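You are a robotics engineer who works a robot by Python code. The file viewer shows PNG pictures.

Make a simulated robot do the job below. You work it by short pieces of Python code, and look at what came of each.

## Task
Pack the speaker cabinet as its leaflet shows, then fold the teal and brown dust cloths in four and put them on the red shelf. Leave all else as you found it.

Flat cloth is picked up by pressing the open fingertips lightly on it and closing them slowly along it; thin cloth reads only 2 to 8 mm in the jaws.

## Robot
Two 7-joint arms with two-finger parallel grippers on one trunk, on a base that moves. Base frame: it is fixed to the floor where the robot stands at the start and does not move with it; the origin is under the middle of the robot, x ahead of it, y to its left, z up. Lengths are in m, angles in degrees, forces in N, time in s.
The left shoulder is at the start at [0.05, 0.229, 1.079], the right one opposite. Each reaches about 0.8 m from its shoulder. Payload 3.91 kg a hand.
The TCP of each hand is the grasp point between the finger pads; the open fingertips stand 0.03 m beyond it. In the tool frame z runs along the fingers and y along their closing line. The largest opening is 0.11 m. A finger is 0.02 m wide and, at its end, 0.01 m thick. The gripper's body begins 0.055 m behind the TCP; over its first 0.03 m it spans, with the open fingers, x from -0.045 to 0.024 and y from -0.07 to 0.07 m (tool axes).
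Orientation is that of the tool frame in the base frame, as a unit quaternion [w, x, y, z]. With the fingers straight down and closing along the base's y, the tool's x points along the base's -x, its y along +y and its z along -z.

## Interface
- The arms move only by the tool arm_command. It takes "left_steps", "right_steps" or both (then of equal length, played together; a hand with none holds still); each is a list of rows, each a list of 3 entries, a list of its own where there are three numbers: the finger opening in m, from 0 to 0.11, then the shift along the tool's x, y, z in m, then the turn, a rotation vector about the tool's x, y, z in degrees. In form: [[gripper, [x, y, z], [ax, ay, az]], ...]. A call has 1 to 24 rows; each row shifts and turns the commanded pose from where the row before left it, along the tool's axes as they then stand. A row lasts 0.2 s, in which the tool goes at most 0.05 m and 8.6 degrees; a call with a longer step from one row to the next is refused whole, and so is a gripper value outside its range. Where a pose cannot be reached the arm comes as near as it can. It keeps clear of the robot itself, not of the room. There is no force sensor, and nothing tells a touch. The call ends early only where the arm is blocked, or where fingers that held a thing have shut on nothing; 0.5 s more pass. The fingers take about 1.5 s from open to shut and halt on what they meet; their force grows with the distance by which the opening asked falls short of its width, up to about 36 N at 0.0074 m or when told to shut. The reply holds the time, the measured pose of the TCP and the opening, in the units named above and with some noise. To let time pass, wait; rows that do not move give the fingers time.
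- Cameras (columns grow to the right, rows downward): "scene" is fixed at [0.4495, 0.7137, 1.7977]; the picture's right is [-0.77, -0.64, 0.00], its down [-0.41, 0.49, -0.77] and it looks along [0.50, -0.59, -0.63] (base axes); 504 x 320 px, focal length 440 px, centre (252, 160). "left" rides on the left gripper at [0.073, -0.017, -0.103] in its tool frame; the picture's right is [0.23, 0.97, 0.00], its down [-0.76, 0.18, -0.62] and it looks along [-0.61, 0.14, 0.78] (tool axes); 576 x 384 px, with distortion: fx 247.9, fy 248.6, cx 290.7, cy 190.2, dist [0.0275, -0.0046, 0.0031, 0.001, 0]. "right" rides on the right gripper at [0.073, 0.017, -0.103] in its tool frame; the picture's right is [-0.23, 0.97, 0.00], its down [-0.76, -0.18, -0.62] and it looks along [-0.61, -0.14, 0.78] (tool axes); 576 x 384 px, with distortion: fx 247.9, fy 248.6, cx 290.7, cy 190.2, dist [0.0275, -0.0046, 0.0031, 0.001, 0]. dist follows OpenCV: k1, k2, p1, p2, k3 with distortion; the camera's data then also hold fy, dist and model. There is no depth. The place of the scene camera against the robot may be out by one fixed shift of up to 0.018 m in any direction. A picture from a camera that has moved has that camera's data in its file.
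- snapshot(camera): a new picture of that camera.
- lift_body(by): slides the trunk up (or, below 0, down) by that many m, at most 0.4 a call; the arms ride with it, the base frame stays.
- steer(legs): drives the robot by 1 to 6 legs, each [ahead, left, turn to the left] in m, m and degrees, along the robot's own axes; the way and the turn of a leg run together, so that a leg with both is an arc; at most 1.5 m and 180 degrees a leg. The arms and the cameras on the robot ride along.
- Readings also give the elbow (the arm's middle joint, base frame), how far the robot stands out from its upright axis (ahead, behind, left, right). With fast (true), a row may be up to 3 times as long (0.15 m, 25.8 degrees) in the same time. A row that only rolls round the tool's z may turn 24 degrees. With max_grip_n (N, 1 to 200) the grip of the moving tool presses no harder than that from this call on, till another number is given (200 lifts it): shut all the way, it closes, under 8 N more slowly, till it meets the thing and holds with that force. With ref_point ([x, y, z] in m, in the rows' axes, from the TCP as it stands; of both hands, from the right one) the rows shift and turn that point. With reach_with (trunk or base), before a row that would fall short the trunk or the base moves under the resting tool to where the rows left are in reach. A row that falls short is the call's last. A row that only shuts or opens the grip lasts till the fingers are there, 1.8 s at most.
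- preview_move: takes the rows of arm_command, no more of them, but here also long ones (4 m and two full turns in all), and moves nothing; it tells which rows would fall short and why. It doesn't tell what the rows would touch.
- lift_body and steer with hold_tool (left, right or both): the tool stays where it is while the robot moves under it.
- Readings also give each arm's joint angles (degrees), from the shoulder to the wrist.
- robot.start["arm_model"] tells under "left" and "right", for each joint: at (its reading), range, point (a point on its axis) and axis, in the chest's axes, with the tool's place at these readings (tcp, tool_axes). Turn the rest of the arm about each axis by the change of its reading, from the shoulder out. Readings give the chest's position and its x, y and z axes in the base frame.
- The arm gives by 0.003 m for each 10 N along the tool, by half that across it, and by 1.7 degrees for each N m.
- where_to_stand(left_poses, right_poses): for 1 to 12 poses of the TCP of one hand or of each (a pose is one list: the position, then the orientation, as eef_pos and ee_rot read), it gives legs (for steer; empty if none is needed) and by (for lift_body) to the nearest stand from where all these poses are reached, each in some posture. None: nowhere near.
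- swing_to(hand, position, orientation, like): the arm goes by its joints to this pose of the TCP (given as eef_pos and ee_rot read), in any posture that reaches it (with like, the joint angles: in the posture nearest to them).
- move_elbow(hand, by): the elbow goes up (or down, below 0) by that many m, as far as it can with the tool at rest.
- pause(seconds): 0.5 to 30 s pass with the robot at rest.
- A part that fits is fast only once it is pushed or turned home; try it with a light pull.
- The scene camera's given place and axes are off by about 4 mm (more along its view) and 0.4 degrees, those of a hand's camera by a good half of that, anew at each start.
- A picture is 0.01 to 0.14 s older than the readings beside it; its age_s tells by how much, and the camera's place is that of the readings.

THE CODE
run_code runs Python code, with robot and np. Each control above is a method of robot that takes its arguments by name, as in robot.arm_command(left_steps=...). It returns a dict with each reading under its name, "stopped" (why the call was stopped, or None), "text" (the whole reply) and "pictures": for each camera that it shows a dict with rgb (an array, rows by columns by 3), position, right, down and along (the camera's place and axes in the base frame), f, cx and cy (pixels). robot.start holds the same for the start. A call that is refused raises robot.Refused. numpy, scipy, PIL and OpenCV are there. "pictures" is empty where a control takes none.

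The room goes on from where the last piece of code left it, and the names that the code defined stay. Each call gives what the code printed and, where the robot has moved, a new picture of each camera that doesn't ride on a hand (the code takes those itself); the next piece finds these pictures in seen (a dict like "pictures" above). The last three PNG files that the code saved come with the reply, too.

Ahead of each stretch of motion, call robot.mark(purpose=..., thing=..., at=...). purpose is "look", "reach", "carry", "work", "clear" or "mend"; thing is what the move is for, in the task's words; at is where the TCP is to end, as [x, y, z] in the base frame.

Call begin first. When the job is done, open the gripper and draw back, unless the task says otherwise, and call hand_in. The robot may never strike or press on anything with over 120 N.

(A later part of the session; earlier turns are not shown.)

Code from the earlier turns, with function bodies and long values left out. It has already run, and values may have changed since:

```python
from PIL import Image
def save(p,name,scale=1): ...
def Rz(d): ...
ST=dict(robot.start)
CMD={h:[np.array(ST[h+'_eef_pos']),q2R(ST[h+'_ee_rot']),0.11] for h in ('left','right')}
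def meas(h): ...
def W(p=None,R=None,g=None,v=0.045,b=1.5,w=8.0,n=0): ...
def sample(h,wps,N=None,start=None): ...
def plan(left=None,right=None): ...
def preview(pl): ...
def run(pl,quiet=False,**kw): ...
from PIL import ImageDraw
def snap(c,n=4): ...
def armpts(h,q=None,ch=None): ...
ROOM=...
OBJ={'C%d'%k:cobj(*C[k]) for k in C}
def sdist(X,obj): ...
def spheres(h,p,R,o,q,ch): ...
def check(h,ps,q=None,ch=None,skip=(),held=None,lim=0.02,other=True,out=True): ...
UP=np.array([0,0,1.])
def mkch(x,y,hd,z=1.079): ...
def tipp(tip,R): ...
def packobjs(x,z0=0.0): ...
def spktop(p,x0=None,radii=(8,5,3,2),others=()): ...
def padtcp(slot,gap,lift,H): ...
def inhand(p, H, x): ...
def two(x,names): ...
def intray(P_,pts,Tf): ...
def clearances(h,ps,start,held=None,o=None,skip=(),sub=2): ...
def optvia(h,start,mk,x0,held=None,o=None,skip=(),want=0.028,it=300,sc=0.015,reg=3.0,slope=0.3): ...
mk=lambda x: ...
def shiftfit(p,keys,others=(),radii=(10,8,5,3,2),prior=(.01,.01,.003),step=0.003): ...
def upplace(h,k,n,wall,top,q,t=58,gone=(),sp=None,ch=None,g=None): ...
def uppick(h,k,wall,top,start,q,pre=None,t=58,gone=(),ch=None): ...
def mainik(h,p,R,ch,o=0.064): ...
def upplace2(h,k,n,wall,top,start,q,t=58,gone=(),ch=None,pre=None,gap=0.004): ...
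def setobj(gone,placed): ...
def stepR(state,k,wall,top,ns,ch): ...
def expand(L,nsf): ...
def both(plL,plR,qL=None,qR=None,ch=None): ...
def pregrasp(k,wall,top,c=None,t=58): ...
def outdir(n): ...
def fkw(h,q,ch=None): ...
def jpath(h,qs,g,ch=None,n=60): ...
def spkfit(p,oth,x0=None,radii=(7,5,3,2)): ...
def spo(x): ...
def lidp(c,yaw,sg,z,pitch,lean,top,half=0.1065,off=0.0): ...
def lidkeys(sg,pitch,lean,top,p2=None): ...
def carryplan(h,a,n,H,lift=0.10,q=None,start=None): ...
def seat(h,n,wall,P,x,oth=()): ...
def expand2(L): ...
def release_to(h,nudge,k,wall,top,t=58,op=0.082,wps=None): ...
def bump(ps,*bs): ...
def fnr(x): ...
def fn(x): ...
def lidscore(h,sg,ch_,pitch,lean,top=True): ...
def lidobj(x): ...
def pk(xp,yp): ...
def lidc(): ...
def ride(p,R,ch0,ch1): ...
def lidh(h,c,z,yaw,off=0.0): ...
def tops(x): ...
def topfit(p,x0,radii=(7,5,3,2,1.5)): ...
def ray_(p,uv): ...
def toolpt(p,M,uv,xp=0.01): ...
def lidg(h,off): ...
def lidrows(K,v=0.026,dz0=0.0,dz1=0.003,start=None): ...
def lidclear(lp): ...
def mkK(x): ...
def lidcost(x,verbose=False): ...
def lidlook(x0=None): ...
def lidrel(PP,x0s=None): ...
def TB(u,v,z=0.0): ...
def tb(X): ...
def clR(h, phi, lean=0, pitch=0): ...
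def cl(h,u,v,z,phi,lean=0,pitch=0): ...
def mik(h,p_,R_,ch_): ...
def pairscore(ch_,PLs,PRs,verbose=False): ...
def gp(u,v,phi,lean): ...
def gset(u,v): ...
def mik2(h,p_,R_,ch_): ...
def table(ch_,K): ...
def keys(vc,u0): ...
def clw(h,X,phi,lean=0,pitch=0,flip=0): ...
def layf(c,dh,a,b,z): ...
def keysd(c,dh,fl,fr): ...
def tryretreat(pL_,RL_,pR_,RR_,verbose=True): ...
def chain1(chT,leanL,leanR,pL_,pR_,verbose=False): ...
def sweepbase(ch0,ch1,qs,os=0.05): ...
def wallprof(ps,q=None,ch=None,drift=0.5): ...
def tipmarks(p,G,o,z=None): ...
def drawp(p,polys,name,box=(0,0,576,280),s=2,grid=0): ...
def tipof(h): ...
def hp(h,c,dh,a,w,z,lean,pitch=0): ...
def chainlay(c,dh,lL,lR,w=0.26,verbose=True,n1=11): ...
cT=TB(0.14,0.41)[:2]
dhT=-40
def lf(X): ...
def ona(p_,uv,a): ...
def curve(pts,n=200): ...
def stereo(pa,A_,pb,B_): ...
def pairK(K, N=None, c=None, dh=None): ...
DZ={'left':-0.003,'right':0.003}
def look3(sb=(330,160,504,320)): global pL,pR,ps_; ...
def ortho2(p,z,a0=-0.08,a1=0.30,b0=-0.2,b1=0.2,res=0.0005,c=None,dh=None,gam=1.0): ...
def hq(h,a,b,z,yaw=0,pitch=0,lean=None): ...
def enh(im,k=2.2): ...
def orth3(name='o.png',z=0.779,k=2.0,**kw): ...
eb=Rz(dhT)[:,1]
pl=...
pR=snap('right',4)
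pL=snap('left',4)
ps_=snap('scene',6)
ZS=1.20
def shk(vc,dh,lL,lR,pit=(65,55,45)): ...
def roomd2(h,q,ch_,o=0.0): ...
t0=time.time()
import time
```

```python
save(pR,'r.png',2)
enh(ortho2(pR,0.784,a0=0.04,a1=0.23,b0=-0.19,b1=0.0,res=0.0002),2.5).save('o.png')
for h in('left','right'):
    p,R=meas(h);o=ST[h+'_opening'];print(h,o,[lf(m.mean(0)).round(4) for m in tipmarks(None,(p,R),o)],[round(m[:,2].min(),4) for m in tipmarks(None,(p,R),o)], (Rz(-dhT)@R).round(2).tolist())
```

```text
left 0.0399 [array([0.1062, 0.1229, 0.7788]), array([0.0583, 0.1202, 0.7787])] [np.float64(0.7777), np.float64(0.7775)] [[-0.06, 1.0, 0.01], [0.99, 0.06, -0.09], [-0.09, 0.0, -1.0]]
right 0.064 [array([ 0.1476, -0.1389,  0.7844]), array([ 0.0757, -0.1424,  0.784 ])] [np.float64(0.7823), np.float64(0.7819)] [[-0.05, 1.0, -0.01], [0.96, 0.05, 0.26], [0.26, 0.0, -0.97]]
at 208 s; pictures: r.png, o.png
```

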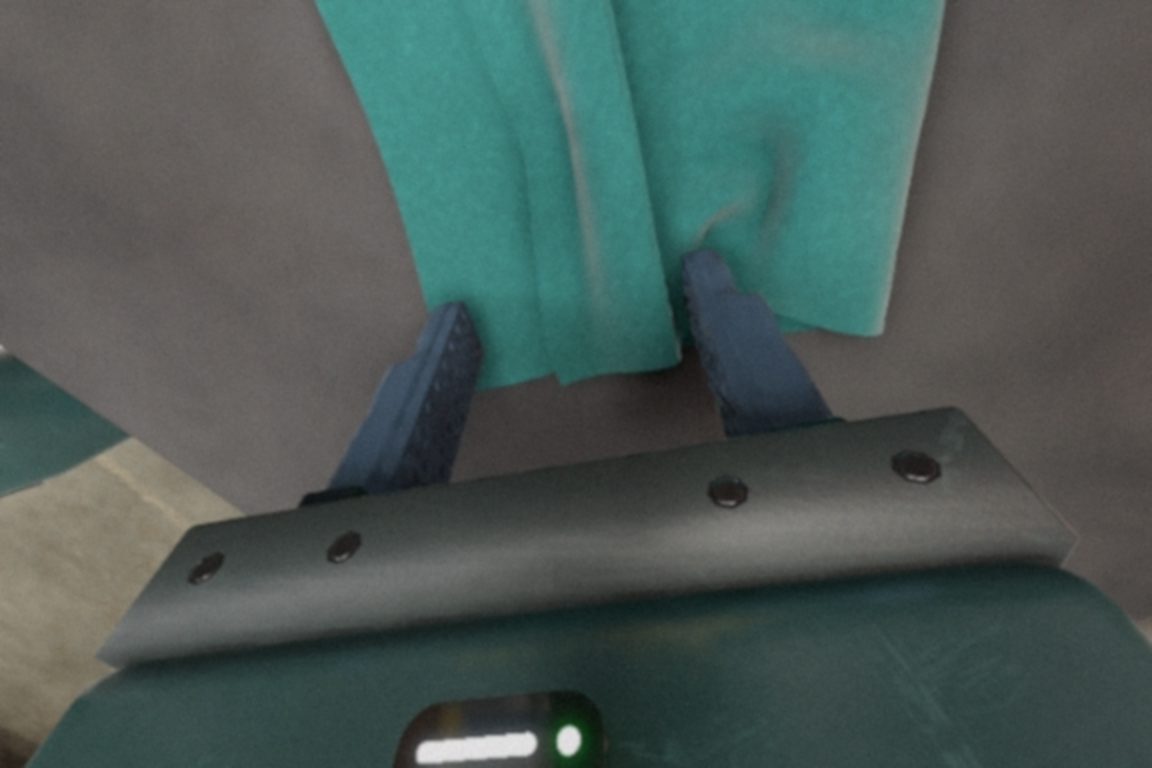

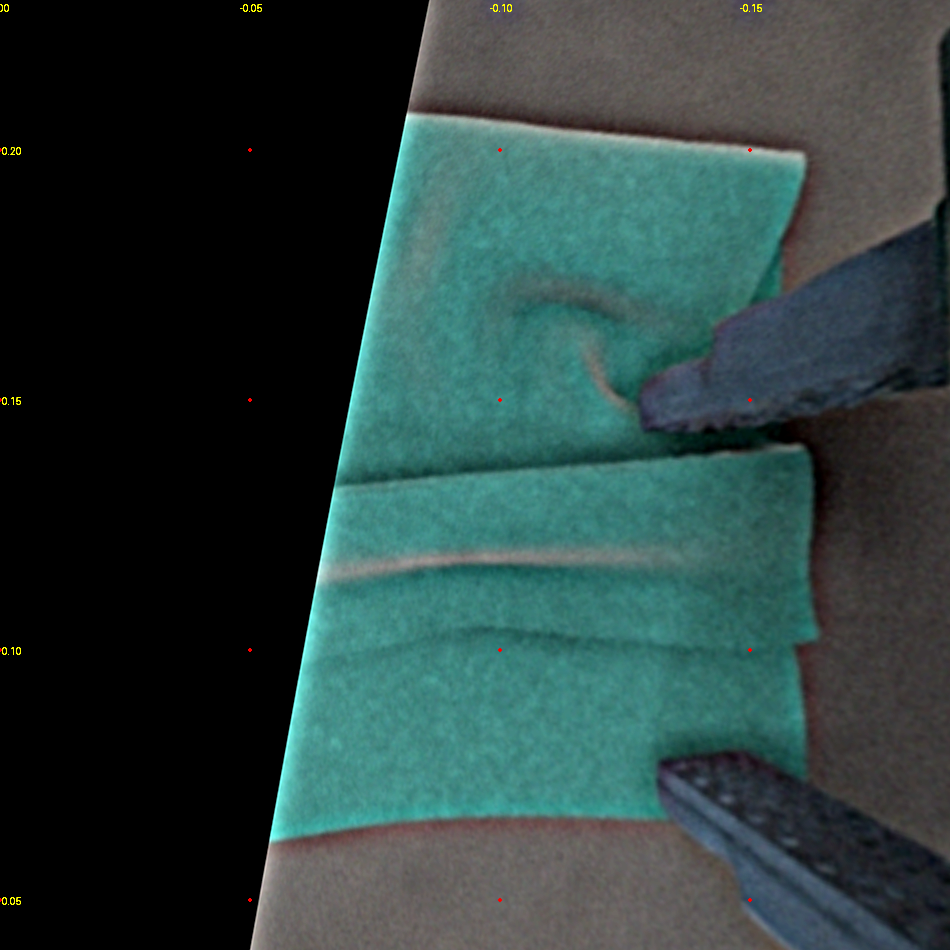

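```python
h='right';R0=CMD[h][1];t0=lf(tipof(h));print(t0, lf(meas(h)[0]+0.03*meas(h)[1][:,2]))
def tl(a,b,z,R): return tipp(layf(cT,dhT,a,b,z),R)[0]
zc=t0[2]
ps=[(tl(t0[0]+0.001,t0[1]+0.002,zc+0.009,R0),R0,0.064),(tl(0.120,-0.125,zc+0.013,R0),R0,0.030),(tl(0.127,-0.108,zc+0.013,R0),R0,0.030),(tl(0.128,-0.101,zc+0.010,R0),R0,0.030),(tl(0.128,-0.10,zc+0.004,R0),R0,0.030),(tl(0.128,-0.10,zc-0.0005,R0),R0,0.030)]
check(h,ps,skip=('table',),other=False)
robot.mark(purpose='reach',thing='teal dust cloth',at=ps[-1][0].tolist())
run({h:ps})
pR=snap('right',2);save(pR,'r.png',2)
enh(ortho2(pR,0.784,a0=0.04,a1=0.23,b0=-0.19,b1=0.0,res=0.0002),2.5).save('o.png')
```

```text
[ 0.11204385 -0.13817475  0.7838    ] [ 0.11158864 -0.13870063  0.78472351]
  right n 6 ikerr 0.0001 margin [ 78.  29.  33.  60.  96.  55. 122.] qend [  89.    6. -113.   62.  -67.   59.  -50.] {}
  right p [ 0.6207 -0.2078  0.8133] err mm [-0.4  0.9  1. ] deg [-0.2  0.3 -0.3] open 0.0287 q [89.4, 6.4, -113.0, 62.2, -67.6, 59.4, -48.9] elb [0.3099, -0.27, 1.0992]
  t 209.6 base [0.231, 0.1593, -45.2] chest [0.2299, 0.1582, 1.1103] out [0.6, 0.3, 0.53, 0.32]
at 210 s; pictures: scene, r.png, o.png
```

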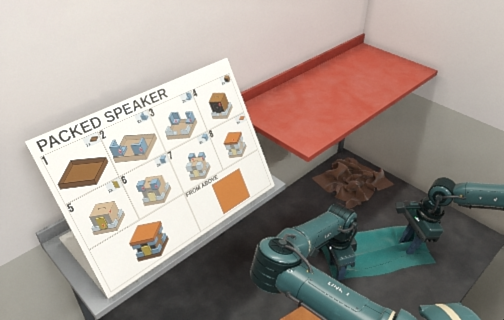

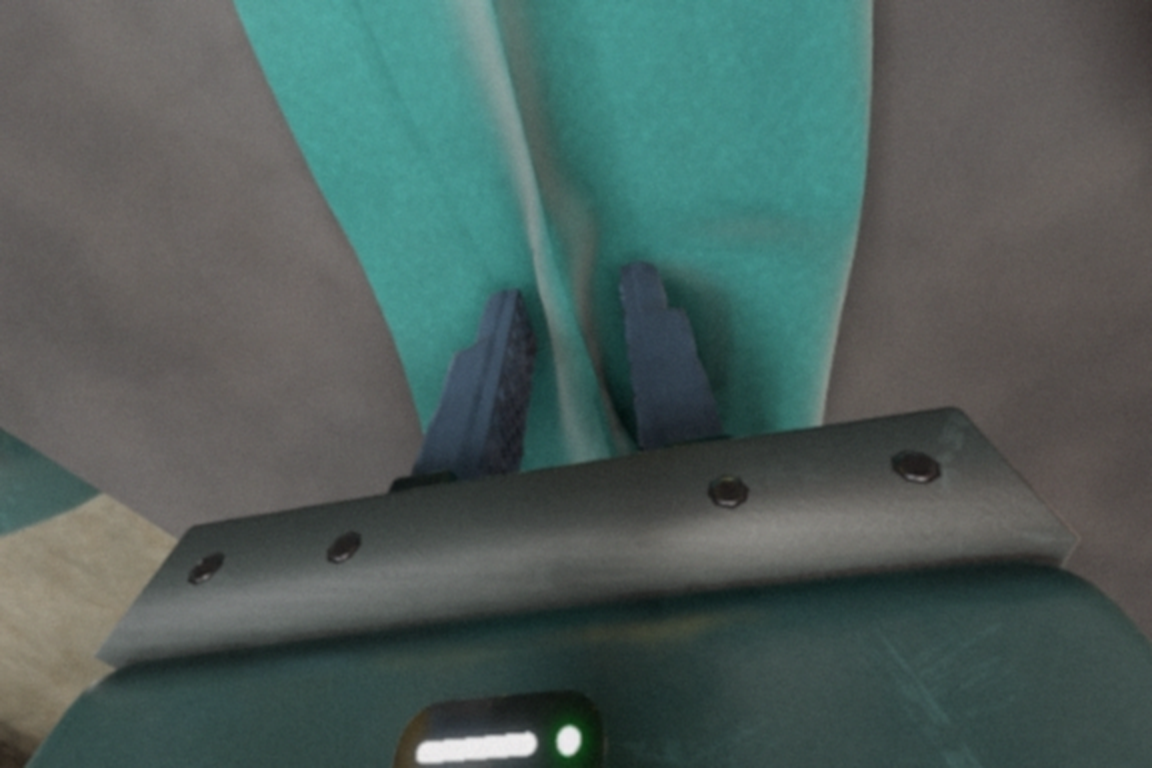

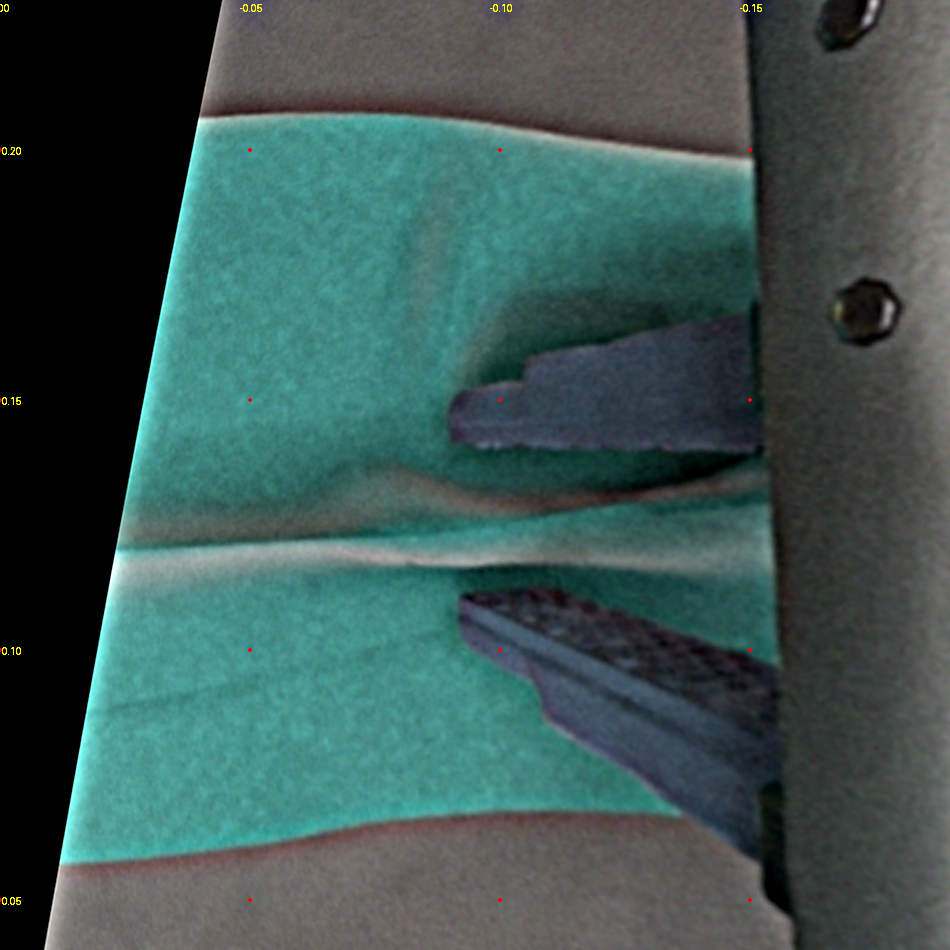

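```python
h='right';t0=lf(tipof(h));ps=[]
for i,o in enumerate([0.035,0.041,0.047,0.053,0.059,0.065]):
    o2=min(o+0.003,0.065)
    ps.append((tl(t0[0]-(o2-0.029)/2,t0[1]-0.0005*i,t0[2]-0.0004,R0),R0,o))
robot.mark(purpose='work',thing='teal dust cloth',at=ps[-1][0].tolist())
run({h:ps})
look3();save(pR,'r.png',2)
orth3(a0=0.0,a1=0.27,b0=-0.22,b1=0.2)
enh(ortho2(pR,0.784,a0=0.04,a1=0.23,b0=-0.19,b1=0.0,res=0.0002),2.5).save('o2.png')
```

```text
right p [ 0.6064 -0.199   0.8136] err mm [0.7 0.  1.7] deg [-0.4  0.  -0.2] open 0.0651 q [90.7, 8.9, -114.0, 68.8, -69.2, 57.1, -45.1] elb [0.2999, -0.2791, 1.1062]
  t 211.4 base [0.231, 0.1593, -45.2] chest [0.23, 0.1581, 1.1102] out [0.58, 0.3, 0.53, 0.33]
at 211 s; pictures: scene, r.png, o.png, o2.png
```

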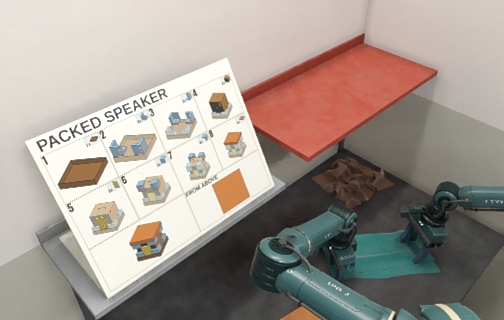

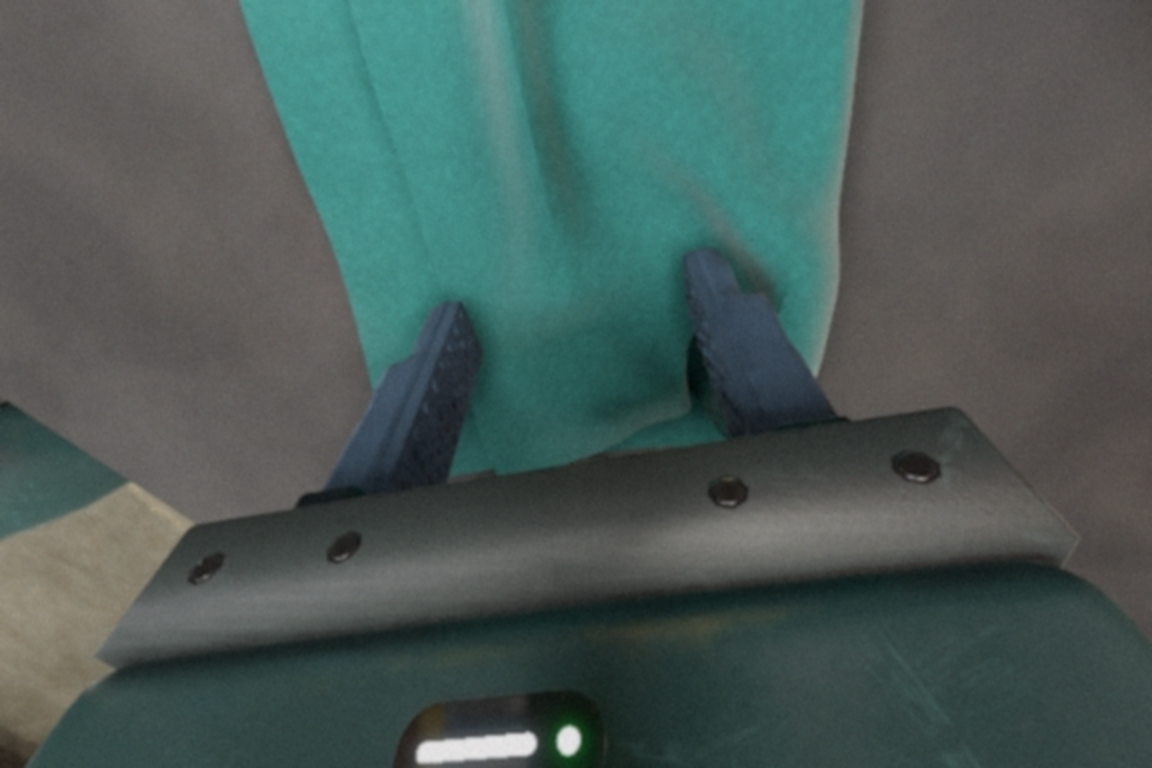

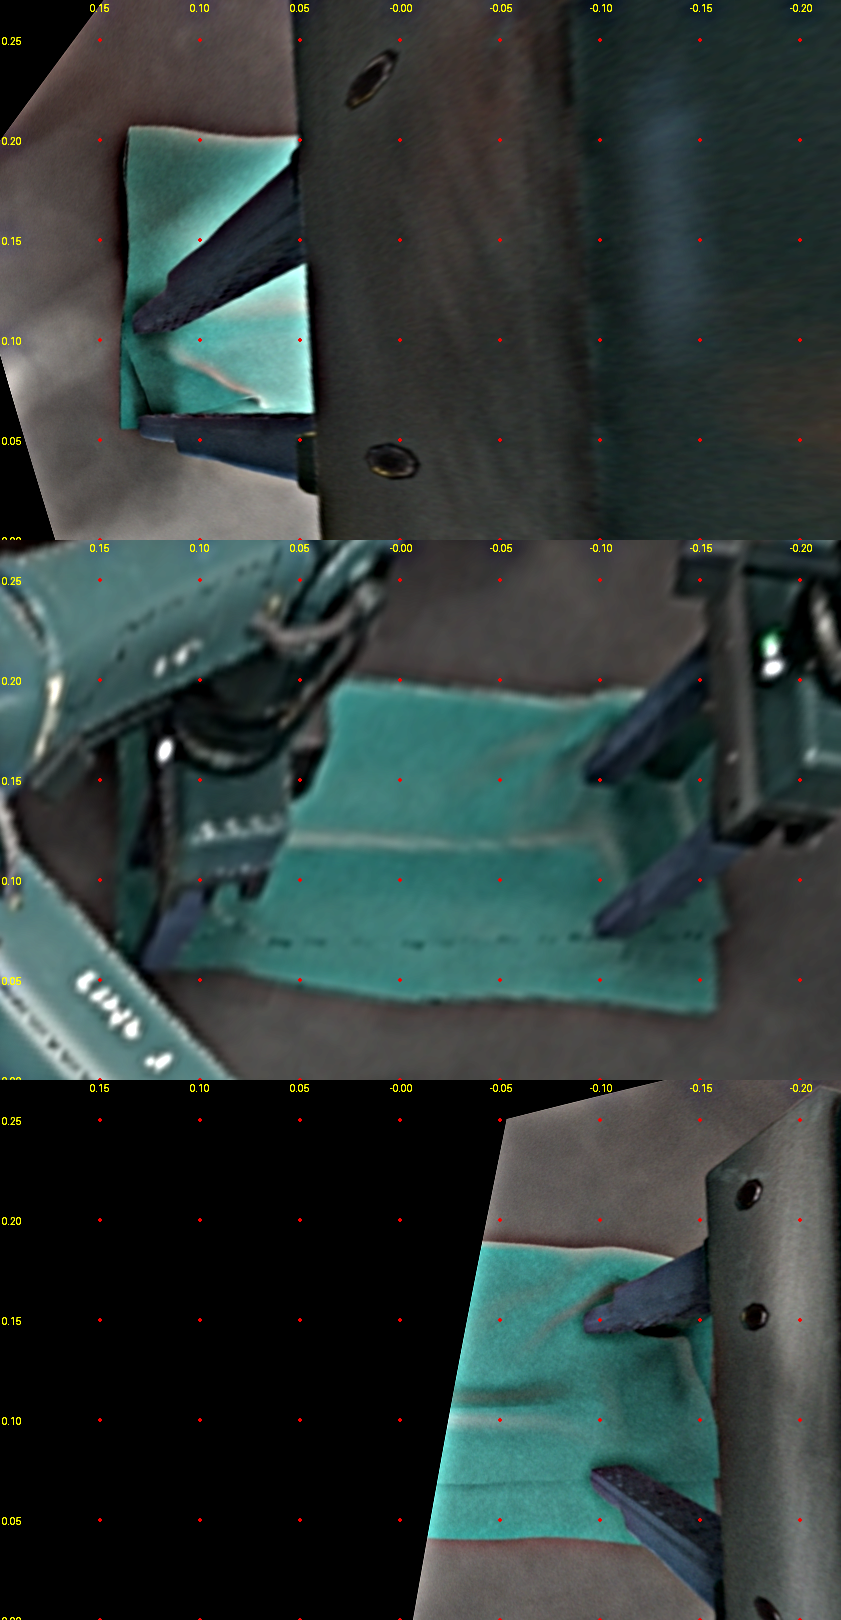

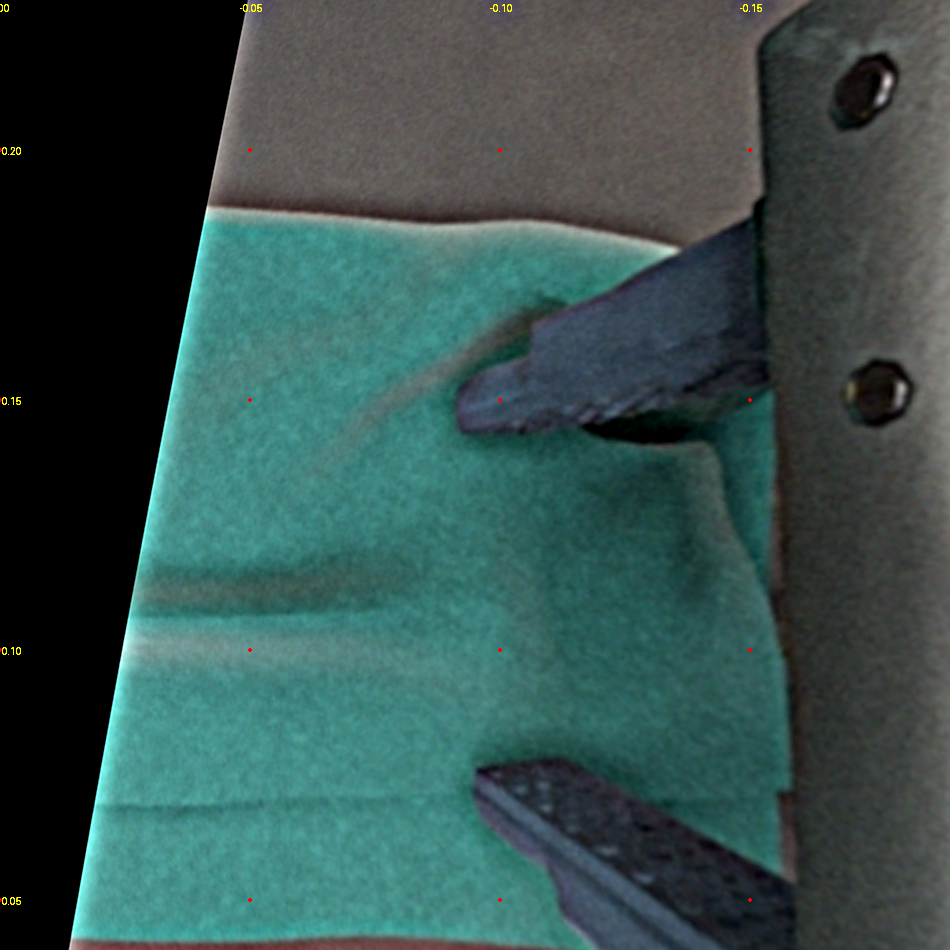

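```python
RL0=CMD['left'][1];RR0=CMD['right'][1];tL=lf(tipof('left'));tR=lf(tipof('right'));print(tL,tR)
GL=hq('left',0.180,0.112,0.803,yaw=-2);GR=hq('right',0.152,-0.130,0.803,yaw=-6)
print([(Rz(-dhT)@g[1]).round(2).tolist() for g in(GL,GR)])
pl=plan(left=[W(tl(tL[0],tL[1],tL[2]+0.016,RL0),RL0,0.040,v=0.012,b=1),W(*GL,0.029,v=0.03)],right=[W(tl(tR[0],tR[1],tR[2]+0.022,RR0),RR0,0.065,v=0.016,b=1),W(*GR,0.029,v=0.03,n=3)])
for h in pl: check(h,pl[h],skip=('table',),other=False)
both(pl['left'],pl['right']);print(wallprof(pl['right'],drift=0.7))
```

```text
[0.08302741 0.12395328 0.7783    ] [ 0.11   -0.1025  0.7829]
[[[0.75, -0.63, 0.2], [-0.58, -0.77, -0.25], [0.31, 0.07, -0.95]], [[0.72, -0.68, -0.16], [-0.57, -0.7, 0.42], [-0.4, -0.21, -0.89]]]
  left n 19 ikerr 0.0002 margin [77. 70. 35. 46. 71. 49. 28.] qend [  89.   47. -107.   83.  -84.   54.    0.] {}
  right n 19 ikerr 0.0002 margin [ 77.  27.  27.  41.  96.  45. 112.] qend [  90.    4. -120.   43.  -39.   69.   60.] {}
  arms apart 0.135 2
[0.095, 0.095, 0.098, 0.1, 0.102, 0.104, 0.105, 0.107, 0.109, 0.11, 0.111, 0.112, 0.113, 0.11, 0.1, 0.091, 0.083, 0.077, 0.073]
at 211 s; pictures: none, as the robot has not moved
```

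```python
import types
used=set()
for k,f in list(globals().items()):
    if isinstance(f,types.FunctionType) and f.__globals__ is globals():
        def names(co):
            s=set(co.co_names)
            for c in co.co_consts:
                if hasattr(c,'co_names'): s|=names(c)
            return s
        for n in names(f.__code__):
            if n in globals() and not callable(globals()[n]) and not isinstance(globals()[n],types.ModuleType): used.add((n))
print(sorted(used))
```

```text
['A', 'C', 'CHEST', 'CMD', 'CN', 'DZ', 'FLIP', 'GL', 'GR', 'H3', 'HELD', 'HS', 'L0', 'L7', 'LE', 'LEAN', 'LF', 'LH', 'LID', 'LID2', 'LOG', 'LP', 'LP6', 'M', 'MC', 'MCOR', 'MLID', 'MPAD', 'MSP', 'MSPT', 'NOM', 'NP', 'OBJ', 'OBJ0', 'OT', 'R0', 'R13', 'ROOM', 'RT', 'Rv', 'SC', 'SH', 'SPK', 'ST', 'T', 'TD', 'TR', 'TW', 'TZ', 'UP', 'XC', 'ZS', '_AM', 'cT', 'c_', 'ch', 'ch0', 'chT', 'dhT', 'e', 'eL', 'ex', 'ey', 'ey_t', 'gA', 'pL', 'pR', 'piv', 'pre', 'ps_', 'robot', 's', 'th', 'x', 'x00']
at 211 s; pictures: none, as the robot has not moved
```

```python
R0=np.diag([-1.,1.,-1.])
GL=hq('left',0.180,0.112,0.803,yaw=-2);GR=hq('right',0.152,-0.130,0.803,yaw=-6)
print([(Rz(-dhT)@g[1]).round(2).tolist() for g in(GL,GR)])
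pl=plan(left=[W(tl(tL[0],tL[1],tL[2]+0.016,RL0),RL0,0.040,v=0.012,b=1),W(*GL,0.029,v=0.03)],right=[W(tl(tR[0],tR[1],tR[2]+0.022,RR0),RR0,0.065,v=0.016,b=1),W(*GR,0.029,v=0.03,n=3)])
for h in pl: check(h,pl[h],skip=('table',),other=False)
both(pl['left'],pl['right']);print(wallprof(pl['right'],drift=0.7))
for h in pl: print([ (lf(p+0.03*R[:,2]).round(3).tolist(),g) for p,R,g in pl[h]])
```

```text
[[[0.03, 1.0, -0.0], [1.0, -0.03, -0.09], [-0.09, 0.0, -1.0]], [[0.1, 0.99, 0.03], [0.96, -0.1, 0.26], [0.26, 0.0, -0.97]]]
  left n 5 ikerr 0.0002 margin [77. 59. 35. 46. 76. 45. 28.] qend [  90.   36. -108.   69.  -79.   70.  124.] {}
  right n 5 ikerr 0.0002 margin [ 77.  32.  34.  59.  96.  55. 127.] qend [  91.    9. -113.   61.  -66.   60.  -45.] {}
  arms apart 0.138 0
[0.095, 0.094, 0.094, 0.094, 0.095]
[([0.084, 0.124, 0.789], 0.04), ([0.098, 0.122, 0.795], 0.029), ([0.125, 0.119, 0.797], 0.029), ([0.153, 0.115, 0.798], 0.029), ([0.18, 0.112, 0.8], 0.029)]
[([0.11, -0.103, 0.797], 0.065), ([0.116, -0.106, 0.804], 0.029), ([0.128, -0.114, 0.805], 0.029), ([0.14, -0.122, 0.806], 0.029), ([0.152, -0.13, 0.806], 0.029)]
at 211 s; pictures: none, as the robot has not moved
```

```python
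robot.mark(purpose='mend',thing='teal dust cloth',at=GL[0].tolist())
run(pl)
look3((320,200,470,300));save(pR,'r.png',2)
orth3(a0=0.0,a1=0.27,b0=-0.22,b1=0.2)
enh(ortho2(pR,0.784,a0=0.02,a1=0.22,b0=-0.2,b1=0.0,res=0.0002),2.5).save('o2.png')
```

```text
left p [ 0.8036 -0.0705  0.8295] err mm [-0.   1.1 -0.4] deg [-0.1  0.4  0.1] open 0.0287 q [89.3, 36.5, -106.9, 69.0, -79.5, 70.8, 123.6] elb [0.7311, 0.2189, 1.1011]
  right p [ 0.6186 -0.2464  0.8343] err mm [-0.7 -0.1 -0.7] deg [-0.3  0.3 -0.1] open 0.0311 q [91.3, 9.5, -112.4, 61.1, -67.0, 60.5, -44.0] elb [0.298, -0.281, 1.1101]
  t 213.0 base [0.231, 0.1594, -45.2] chest [0.2302, 0.1581, 1.1102] out [0.63, 0.3, 0.47, 0.33]
at 213 s; pictures: scene, r.png, o.png, o2.png
```

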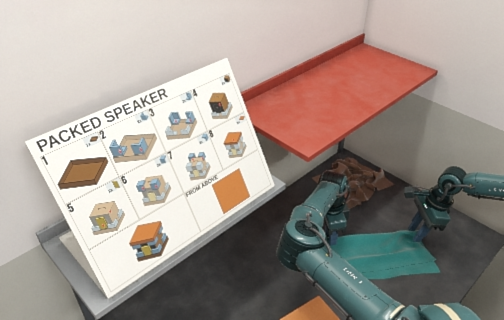

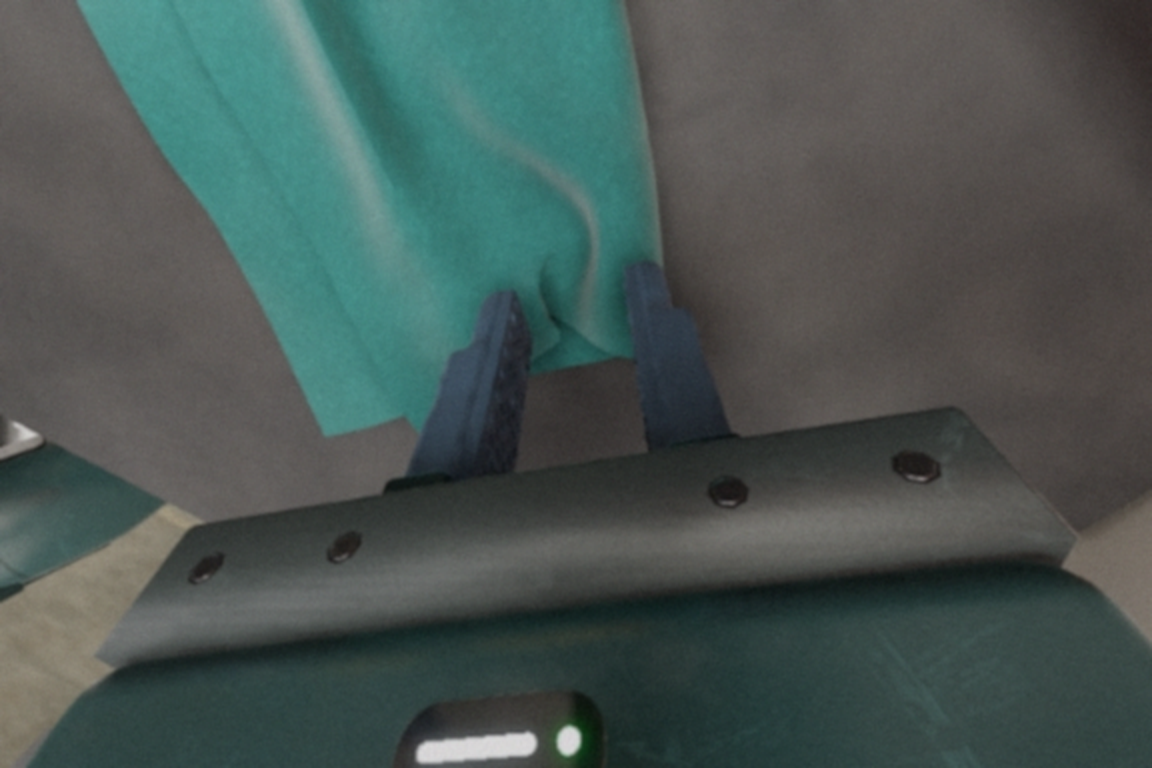

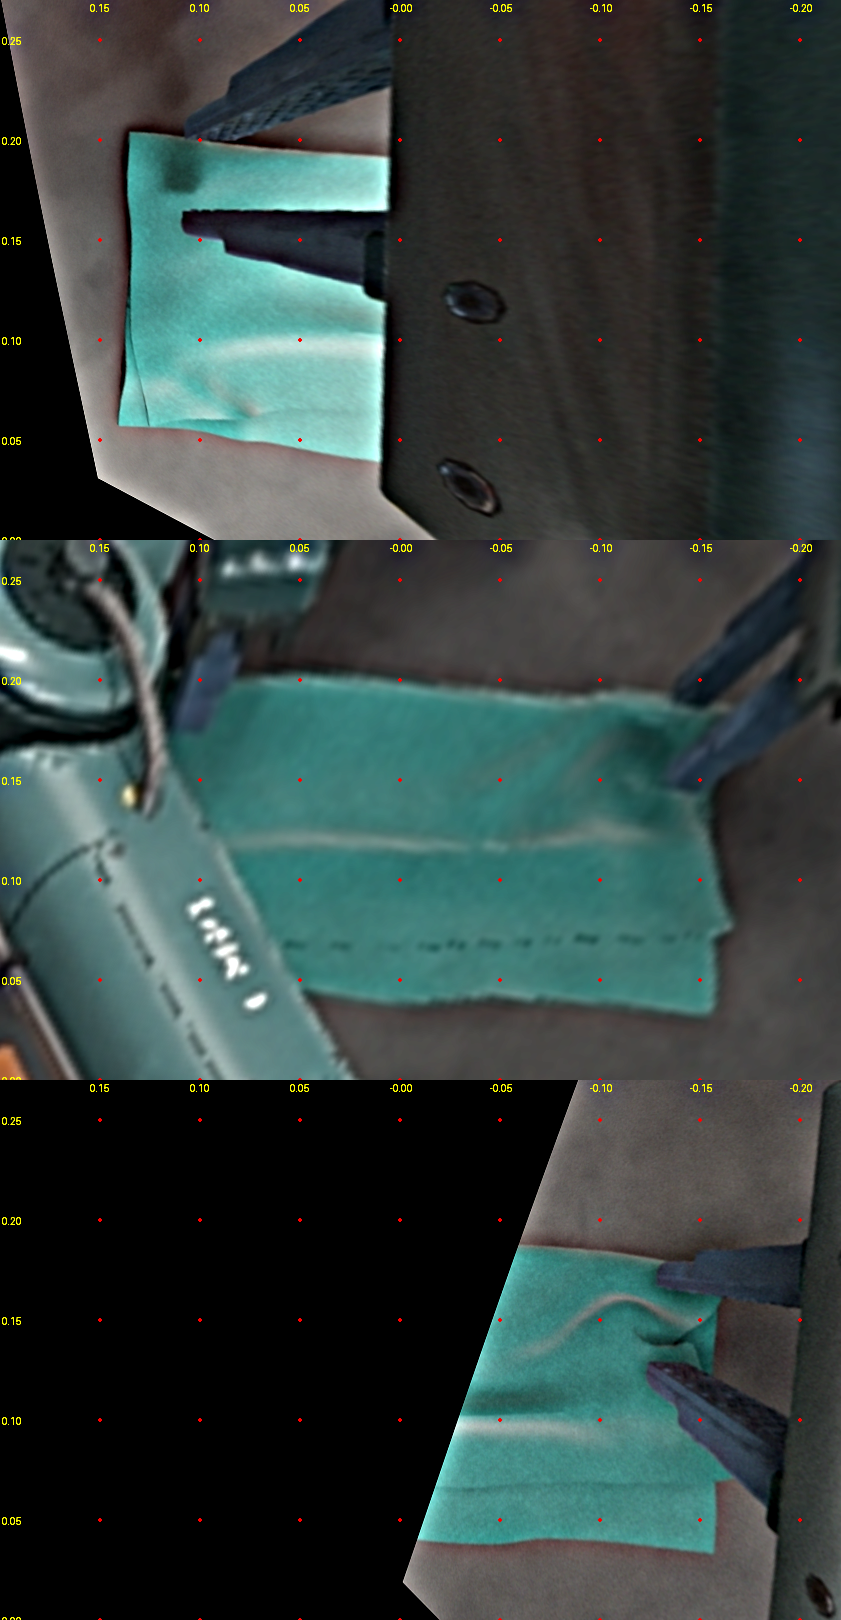

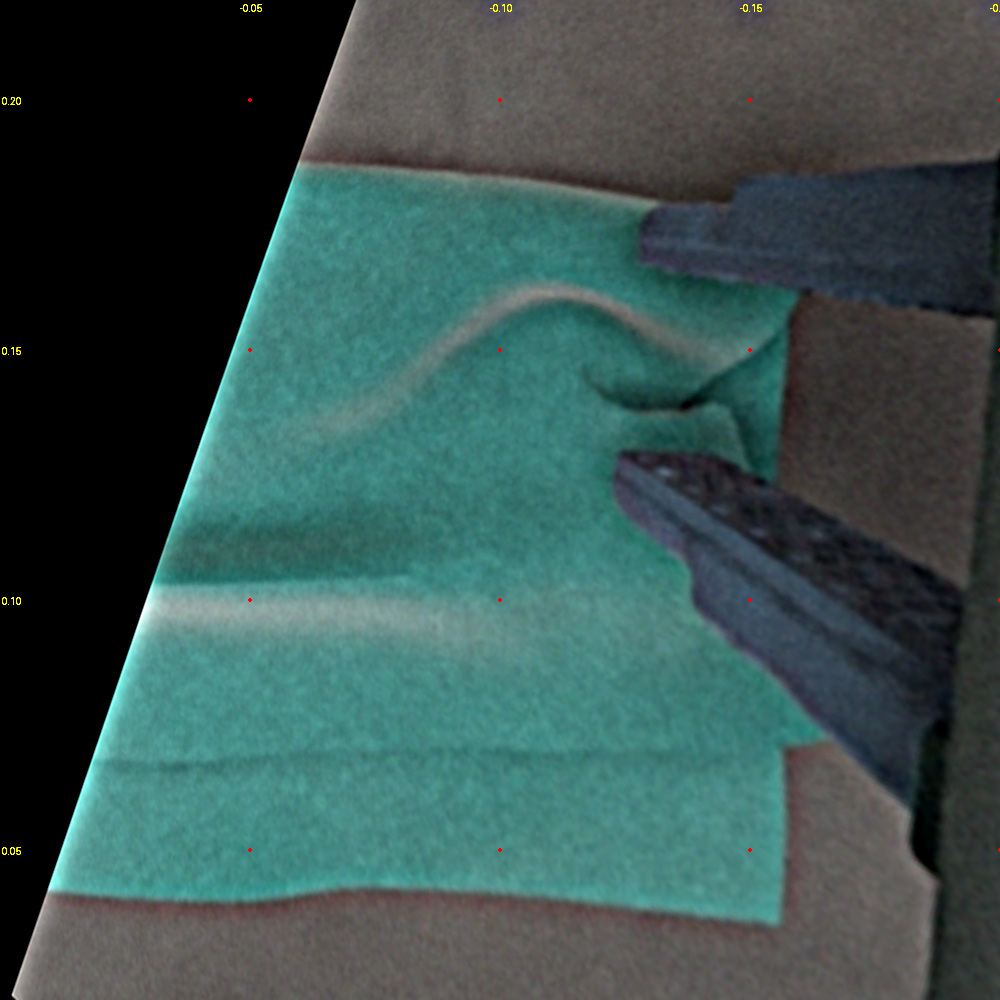

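```python
def hb(h,a,b,z,yaw=0,lean=0,pitch=0,c=None,dh=None):
    # closing along lay-b, camera on the far side; lean>0: wrist toward the robot
    c=cT if c is None else c;dh=dhT if dh is None else dh
    X=layf(c,dh,a,b,z+DZ[h])
    return clw('left',X,dh+yaw,-lean,pitch,0) if h=='left' else clw('right',X,dh+yaw,lean,pitch,180)
for lL,lR in((5,12),(0,8),(8,18)):
    GL=hb('left',0.191,0.109,0.796,-4,lL);GR=hb('right',0.171,-0.133,0.796,-7,lR)
    print(lL,lR,[(Rz(-dhT)@g[1]).round(2).tolist() for g in(GL,GR)])
    pl=plan(left=[W(*GL,0.030)],right=[W(*GR,0.030)])
    ex_=[(0.19,0.78),(0.14,0.90),(0.11,0.95),(0.11,0.92),(0.20,0.81),(0.24,0.78)]
    p2={'left':sample('left',[W(*hb('left',a,0.109,z,0,lL)) for a,z in ex_],14,start=pl['left'][-1]),'right':sample('right',[W(*hb('right',a,-0.133,z,0,lR)) for a,z in ex_],14,start=pl['right'][-1])}
    for h in pl: check(h,pl[h]+p2[h],skip=('table',),other=False)
    both(pl['left']+p2['left'],pl['right']+p2['right']);print(wallprof(pl['right']+p2['right'],drift=0.7))
```

```text
5 12 [[[0.99, -0.07, 0.09], [-0.07, -1.0, -0.01], [0.09, 0.0, -1.0]], [[0.97, -0.12, 0.21], [-0.12, -0.99, -0.03], [0.21, 0.0, -0.98]]]
  left n 26 ikerr 0.0002 margin [64. 48. 39. 46. 75. 31. 55.] qend [  85.   25. -106.   50.  -85.   69.   30.] {('red', 'wrist'): (0.026, 17), ('red', 'fore'): (0.0392, 17)}
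  right n 26 ikerr 0.0002 margin [ 51.   8.  18.  16.  91.  50. 110.] qend [  83.  -15. -122.   18.  -69.   64.   27.] {}
  arms apart 0.119 9
[0.095, 0.095, 0.096, 0.098, 0.101, 0.105, 0.109, 0.114, 0.119, 0.124, 0.13, 0.137, 0.139, 0.134, 0.126, 0.12, 0.116, 0.113, 0.111, 0.109, 0.111, 0.115, 0.122, 0.134, 0.129, 0.115]
0 8 [[[1.0, -0.07, 0.0], [-0.07, -1.0, 0.0], [0.0, 0.0, -1.0]], [[0.98, -0.12, 0.14], [-0.12, -0.99, -0.02], [0.14, 0.0, -0.99]]]
  left n 26 ikerr 0.0001 margin [65. 43. 40. 37. 79. 27. 56.] qend [  83.   20. -104.   39.  -81.   75.   23.] {('red', 'wrist'): (0.0116, 17), ('red', 'fore'): (0.0266, 17)}
  right n 26 ikerr 0.0109 margin [ 52.   3.  19.   2.  94.  44. 115.] qend [  80.  -20. -122.    4.  -64.   71.   19.] {}
  arms apart 0.12 9
[0.096, 0.097, 0.099, 0.101, 0.105, 0.108, 0.113, 0.118, 0.123, 0.129, 0.134, 0.141, 0.139, 0.141, 0.131, 0.124, 0.119, 0.115, 0.113, 0.11, 0.113, 0.119, 0.128, 0.136, 0.123, 0.109]
8 18 [[[0.99, -0.07, 0.14], [-0.07, -1.0, -0.01], [0.14, 0.0, -0.99]], [[0.94, -0.12, 0.31], [-0.12, -0.99, -0.04], [0.31, 0.0, -0.95]]]
  left n 26 ikerr 0.0002 margin [63. 50. 38. 43. 72. 33. 55.] qend [  86.   27. -107.   55.  -87.   66.   34.] {('red', 'wrist'): (0.0351, 17)}
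  right n 26 ikerr 0.0001 margin [ 51.  16.  18.  36.  81.  54. 101.] qend [  88.   -7. -122.   38.  -77.   55.   42.] {}
  arms apart 0.119 9
[0.094, 0.093, 0.093, 0.094, 0.096, 0.1, 0.104, 0.109, 0.115, 0.121, 0.127, 0.134, 0.132, 0.127, 0.121, 0.116, 0.113, 0.111, 0.109, 0.107, 0.108, 0.111, 0.116, 0.124, 0.138, 0.124]
at 213 s; pictures: none, as the robot has not moved
```

```python
GL=hb('left',0.191,0.109,0.794,-4,8);GR=hb('right',0.174,-0.133,0.796,-7,16)
pl=plan(left=[W(*GL,0.030,w=8.4)],right=[W(*GR,0.030,w=8.4)])
pl['right']=bump(pl['right'],([0,0,0.006],4,3.5))
print(len(pl['left']),preview(pl)[:200])
robot.mark(purpose='mend',thing='teal dust cloth',at=GL[0].tolist())
run(pl)
look3((320,200,470,300));save(pR,'r.png',2);save(pL,'l.png',2)
def vert(h,p,z):
    G=meas(h);ms=tipmarks(None,G,ST[h+'_opening']);return [np.c_[m[:,:2],np.full(len(m),z)] for m in ms]
def orthm(h,p,z,a0,a1,b0,b1,res=0.0002):
    im=enh(ortho2(p,z,a0=a0,a1=a1,b0=b0,b1=b1,res=res),2.0);d=ImageDraw.Draw(im)
    for m in vert(h,p,z):
        L=np.array([lf(x_) for x_ in m]);d.line([((b1-l[1])/res,(a1-l[0])/res) for l in L],fill=(255,255,0))
    return np.array(im)
Image.fromarray(np.hstack([orthm('left',pL,0.777,0.10,0.24,0.04,0.17),orthm('right',pR,0.783,0.10,0.24,-0.20,-0.07)])).save('o.png')
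```

```text
12 every row is in reach
  left p [ 0.8047 -0.0793  0.8202] err mm [-0.7  0.7 -0.5] deg [-0.   0.1 -0.3] open 0.0287 q [89.6, 36.8, -108.6, 75.4, -90.8, 65.5, 40.7] elb [0.7319, 0.2198, 1.1011]
  right p [ 0.6337 -0.2508  0.8279] err mm [-0.4  0.5 -0. ] deg [-0.6  0.1 -0.2] open 0.0301 q [99.3, -0.4, -127.4, 66.0, -81.0, 54.1, 67.8] elb [0.3331, -0.2439, 1.147]
  t 215.9 base [0.231, 0.1593, -45.2] chest [0.2303, 0.1579, 1.1094] out [0.66, 0.3, 0.47, 0.3]
at 216 s; pictures: scene, r.png, l.png, o.png
```

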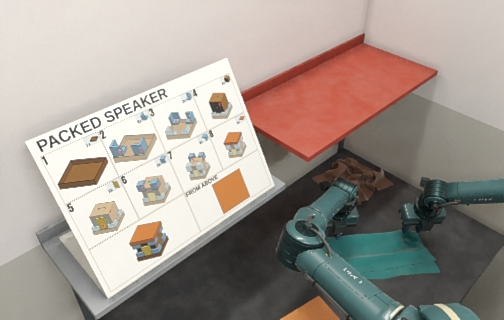

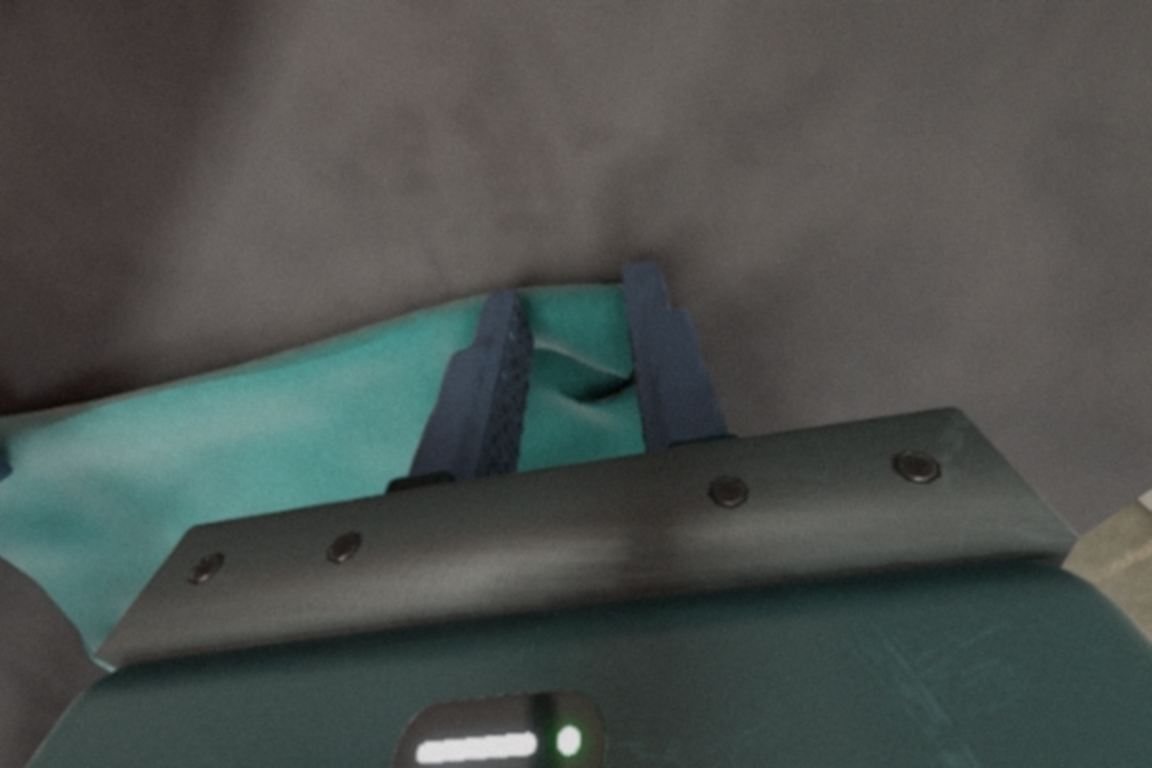

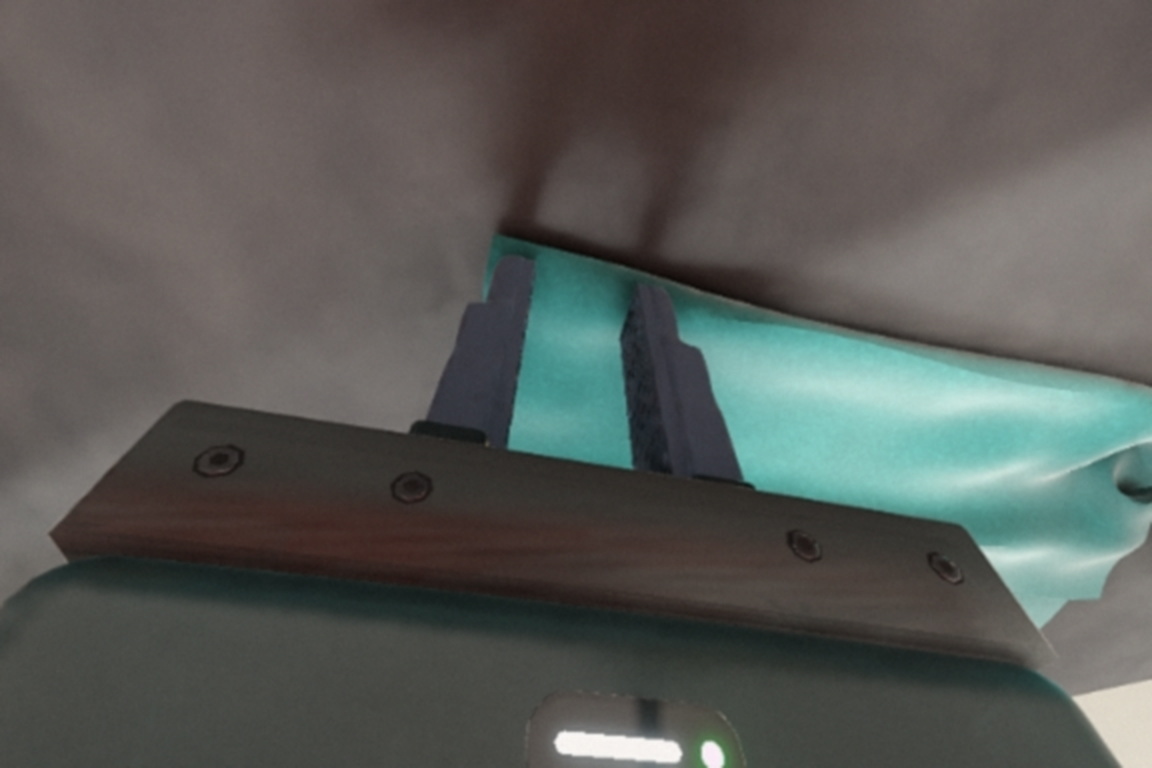

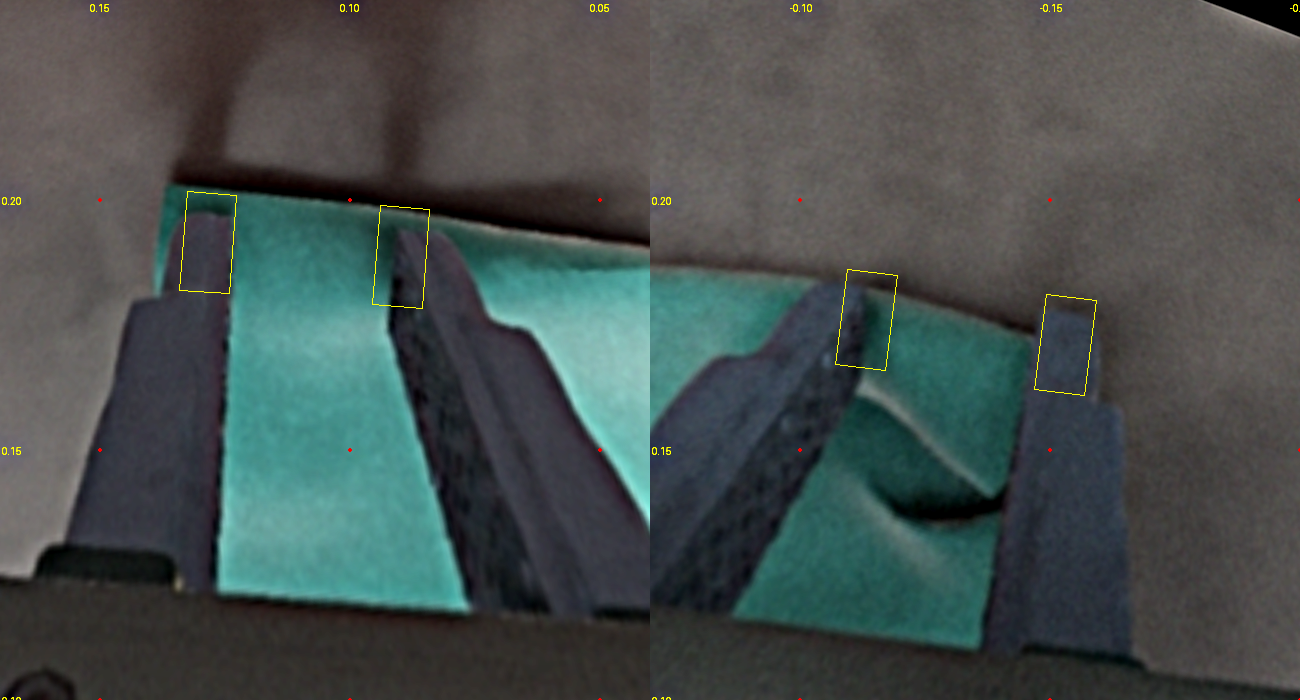

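```python
GL=hb('left',0.190,0.109,0.7812,-4,8);GR=hb('right',0.168,-0.130,0.7812,-10,16)
pl=plan(left=[W(*hb('left',0.190,0.109,0.787,-4,8),n=1),W(*GL,n=2)],right=[W(*hb('right',0.168,-0.130,0.790,-10,16),n=1),W(*GR,n=2)])
robot.mark(purpose='mend',thing='teal dust cloth',at=GL[0].tolist())
run(pl)
def tips():
    for h in('left','right'):
        p,R=meas(h);o=ST[h+'_opening'];print(h,o,[lf(m.mean(0)).round(4).tolist() for m in tipmarks(None,(p,R),o)],[round(float(m[:,2].min()),4) for m in tipmarks(None,(p,R),o)])
tips()
look3((320,200,470,300));save(pR,'r.png',2);save(pL,'l.png',2)
Image.fromarray(np.hstack([orthm('left',pL,0.777,0.10,0.24,0.04,0.17),orthm('right',pR,0.783,0.10,0.24,-0.20,-0.07)])).save('o.png')
```

```text
left p [ 0.8038 -0.0786  0.8082] err mm [-0.8  0.7  0.3] deg [-0.1  0.1 -0.2] open 0.029 q [88.4, 36.4, -108.9, 74.8, -91.4, 64.3, 41.0] elb [0.7311, 0.2189, 1.095]
  right p [ 0.6312 -0.2447  0.813 ] err mm [-0.6  0.2 -0. ] deg [-0.4  0.1 -0.1] open 0.0301 q [96.6, -0.3, -125.5, 66.0, -85.1, 55.3, 72.7] elb [0.3339, -0.2461, 1.1331]
  t 217.1 base [0.231, 0.1593, -45.2] chest [0.2301, 0.1579, 1.1093] out [0.66, 0.3, 0.47, 0.3]
left 0.029 [[0.1856, 0.0907, 0.7782], [0.1883, 0.1276, 0.7782]] [0.7771, 0.7771]
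right 0.0301 [[0.1623, -0.1489, 0.7837], [0.169, -0.1113, 0.7835]] [0.7815, 0.7813]
at 217 s; pictures: scene, r.png, l.png, o.png
```

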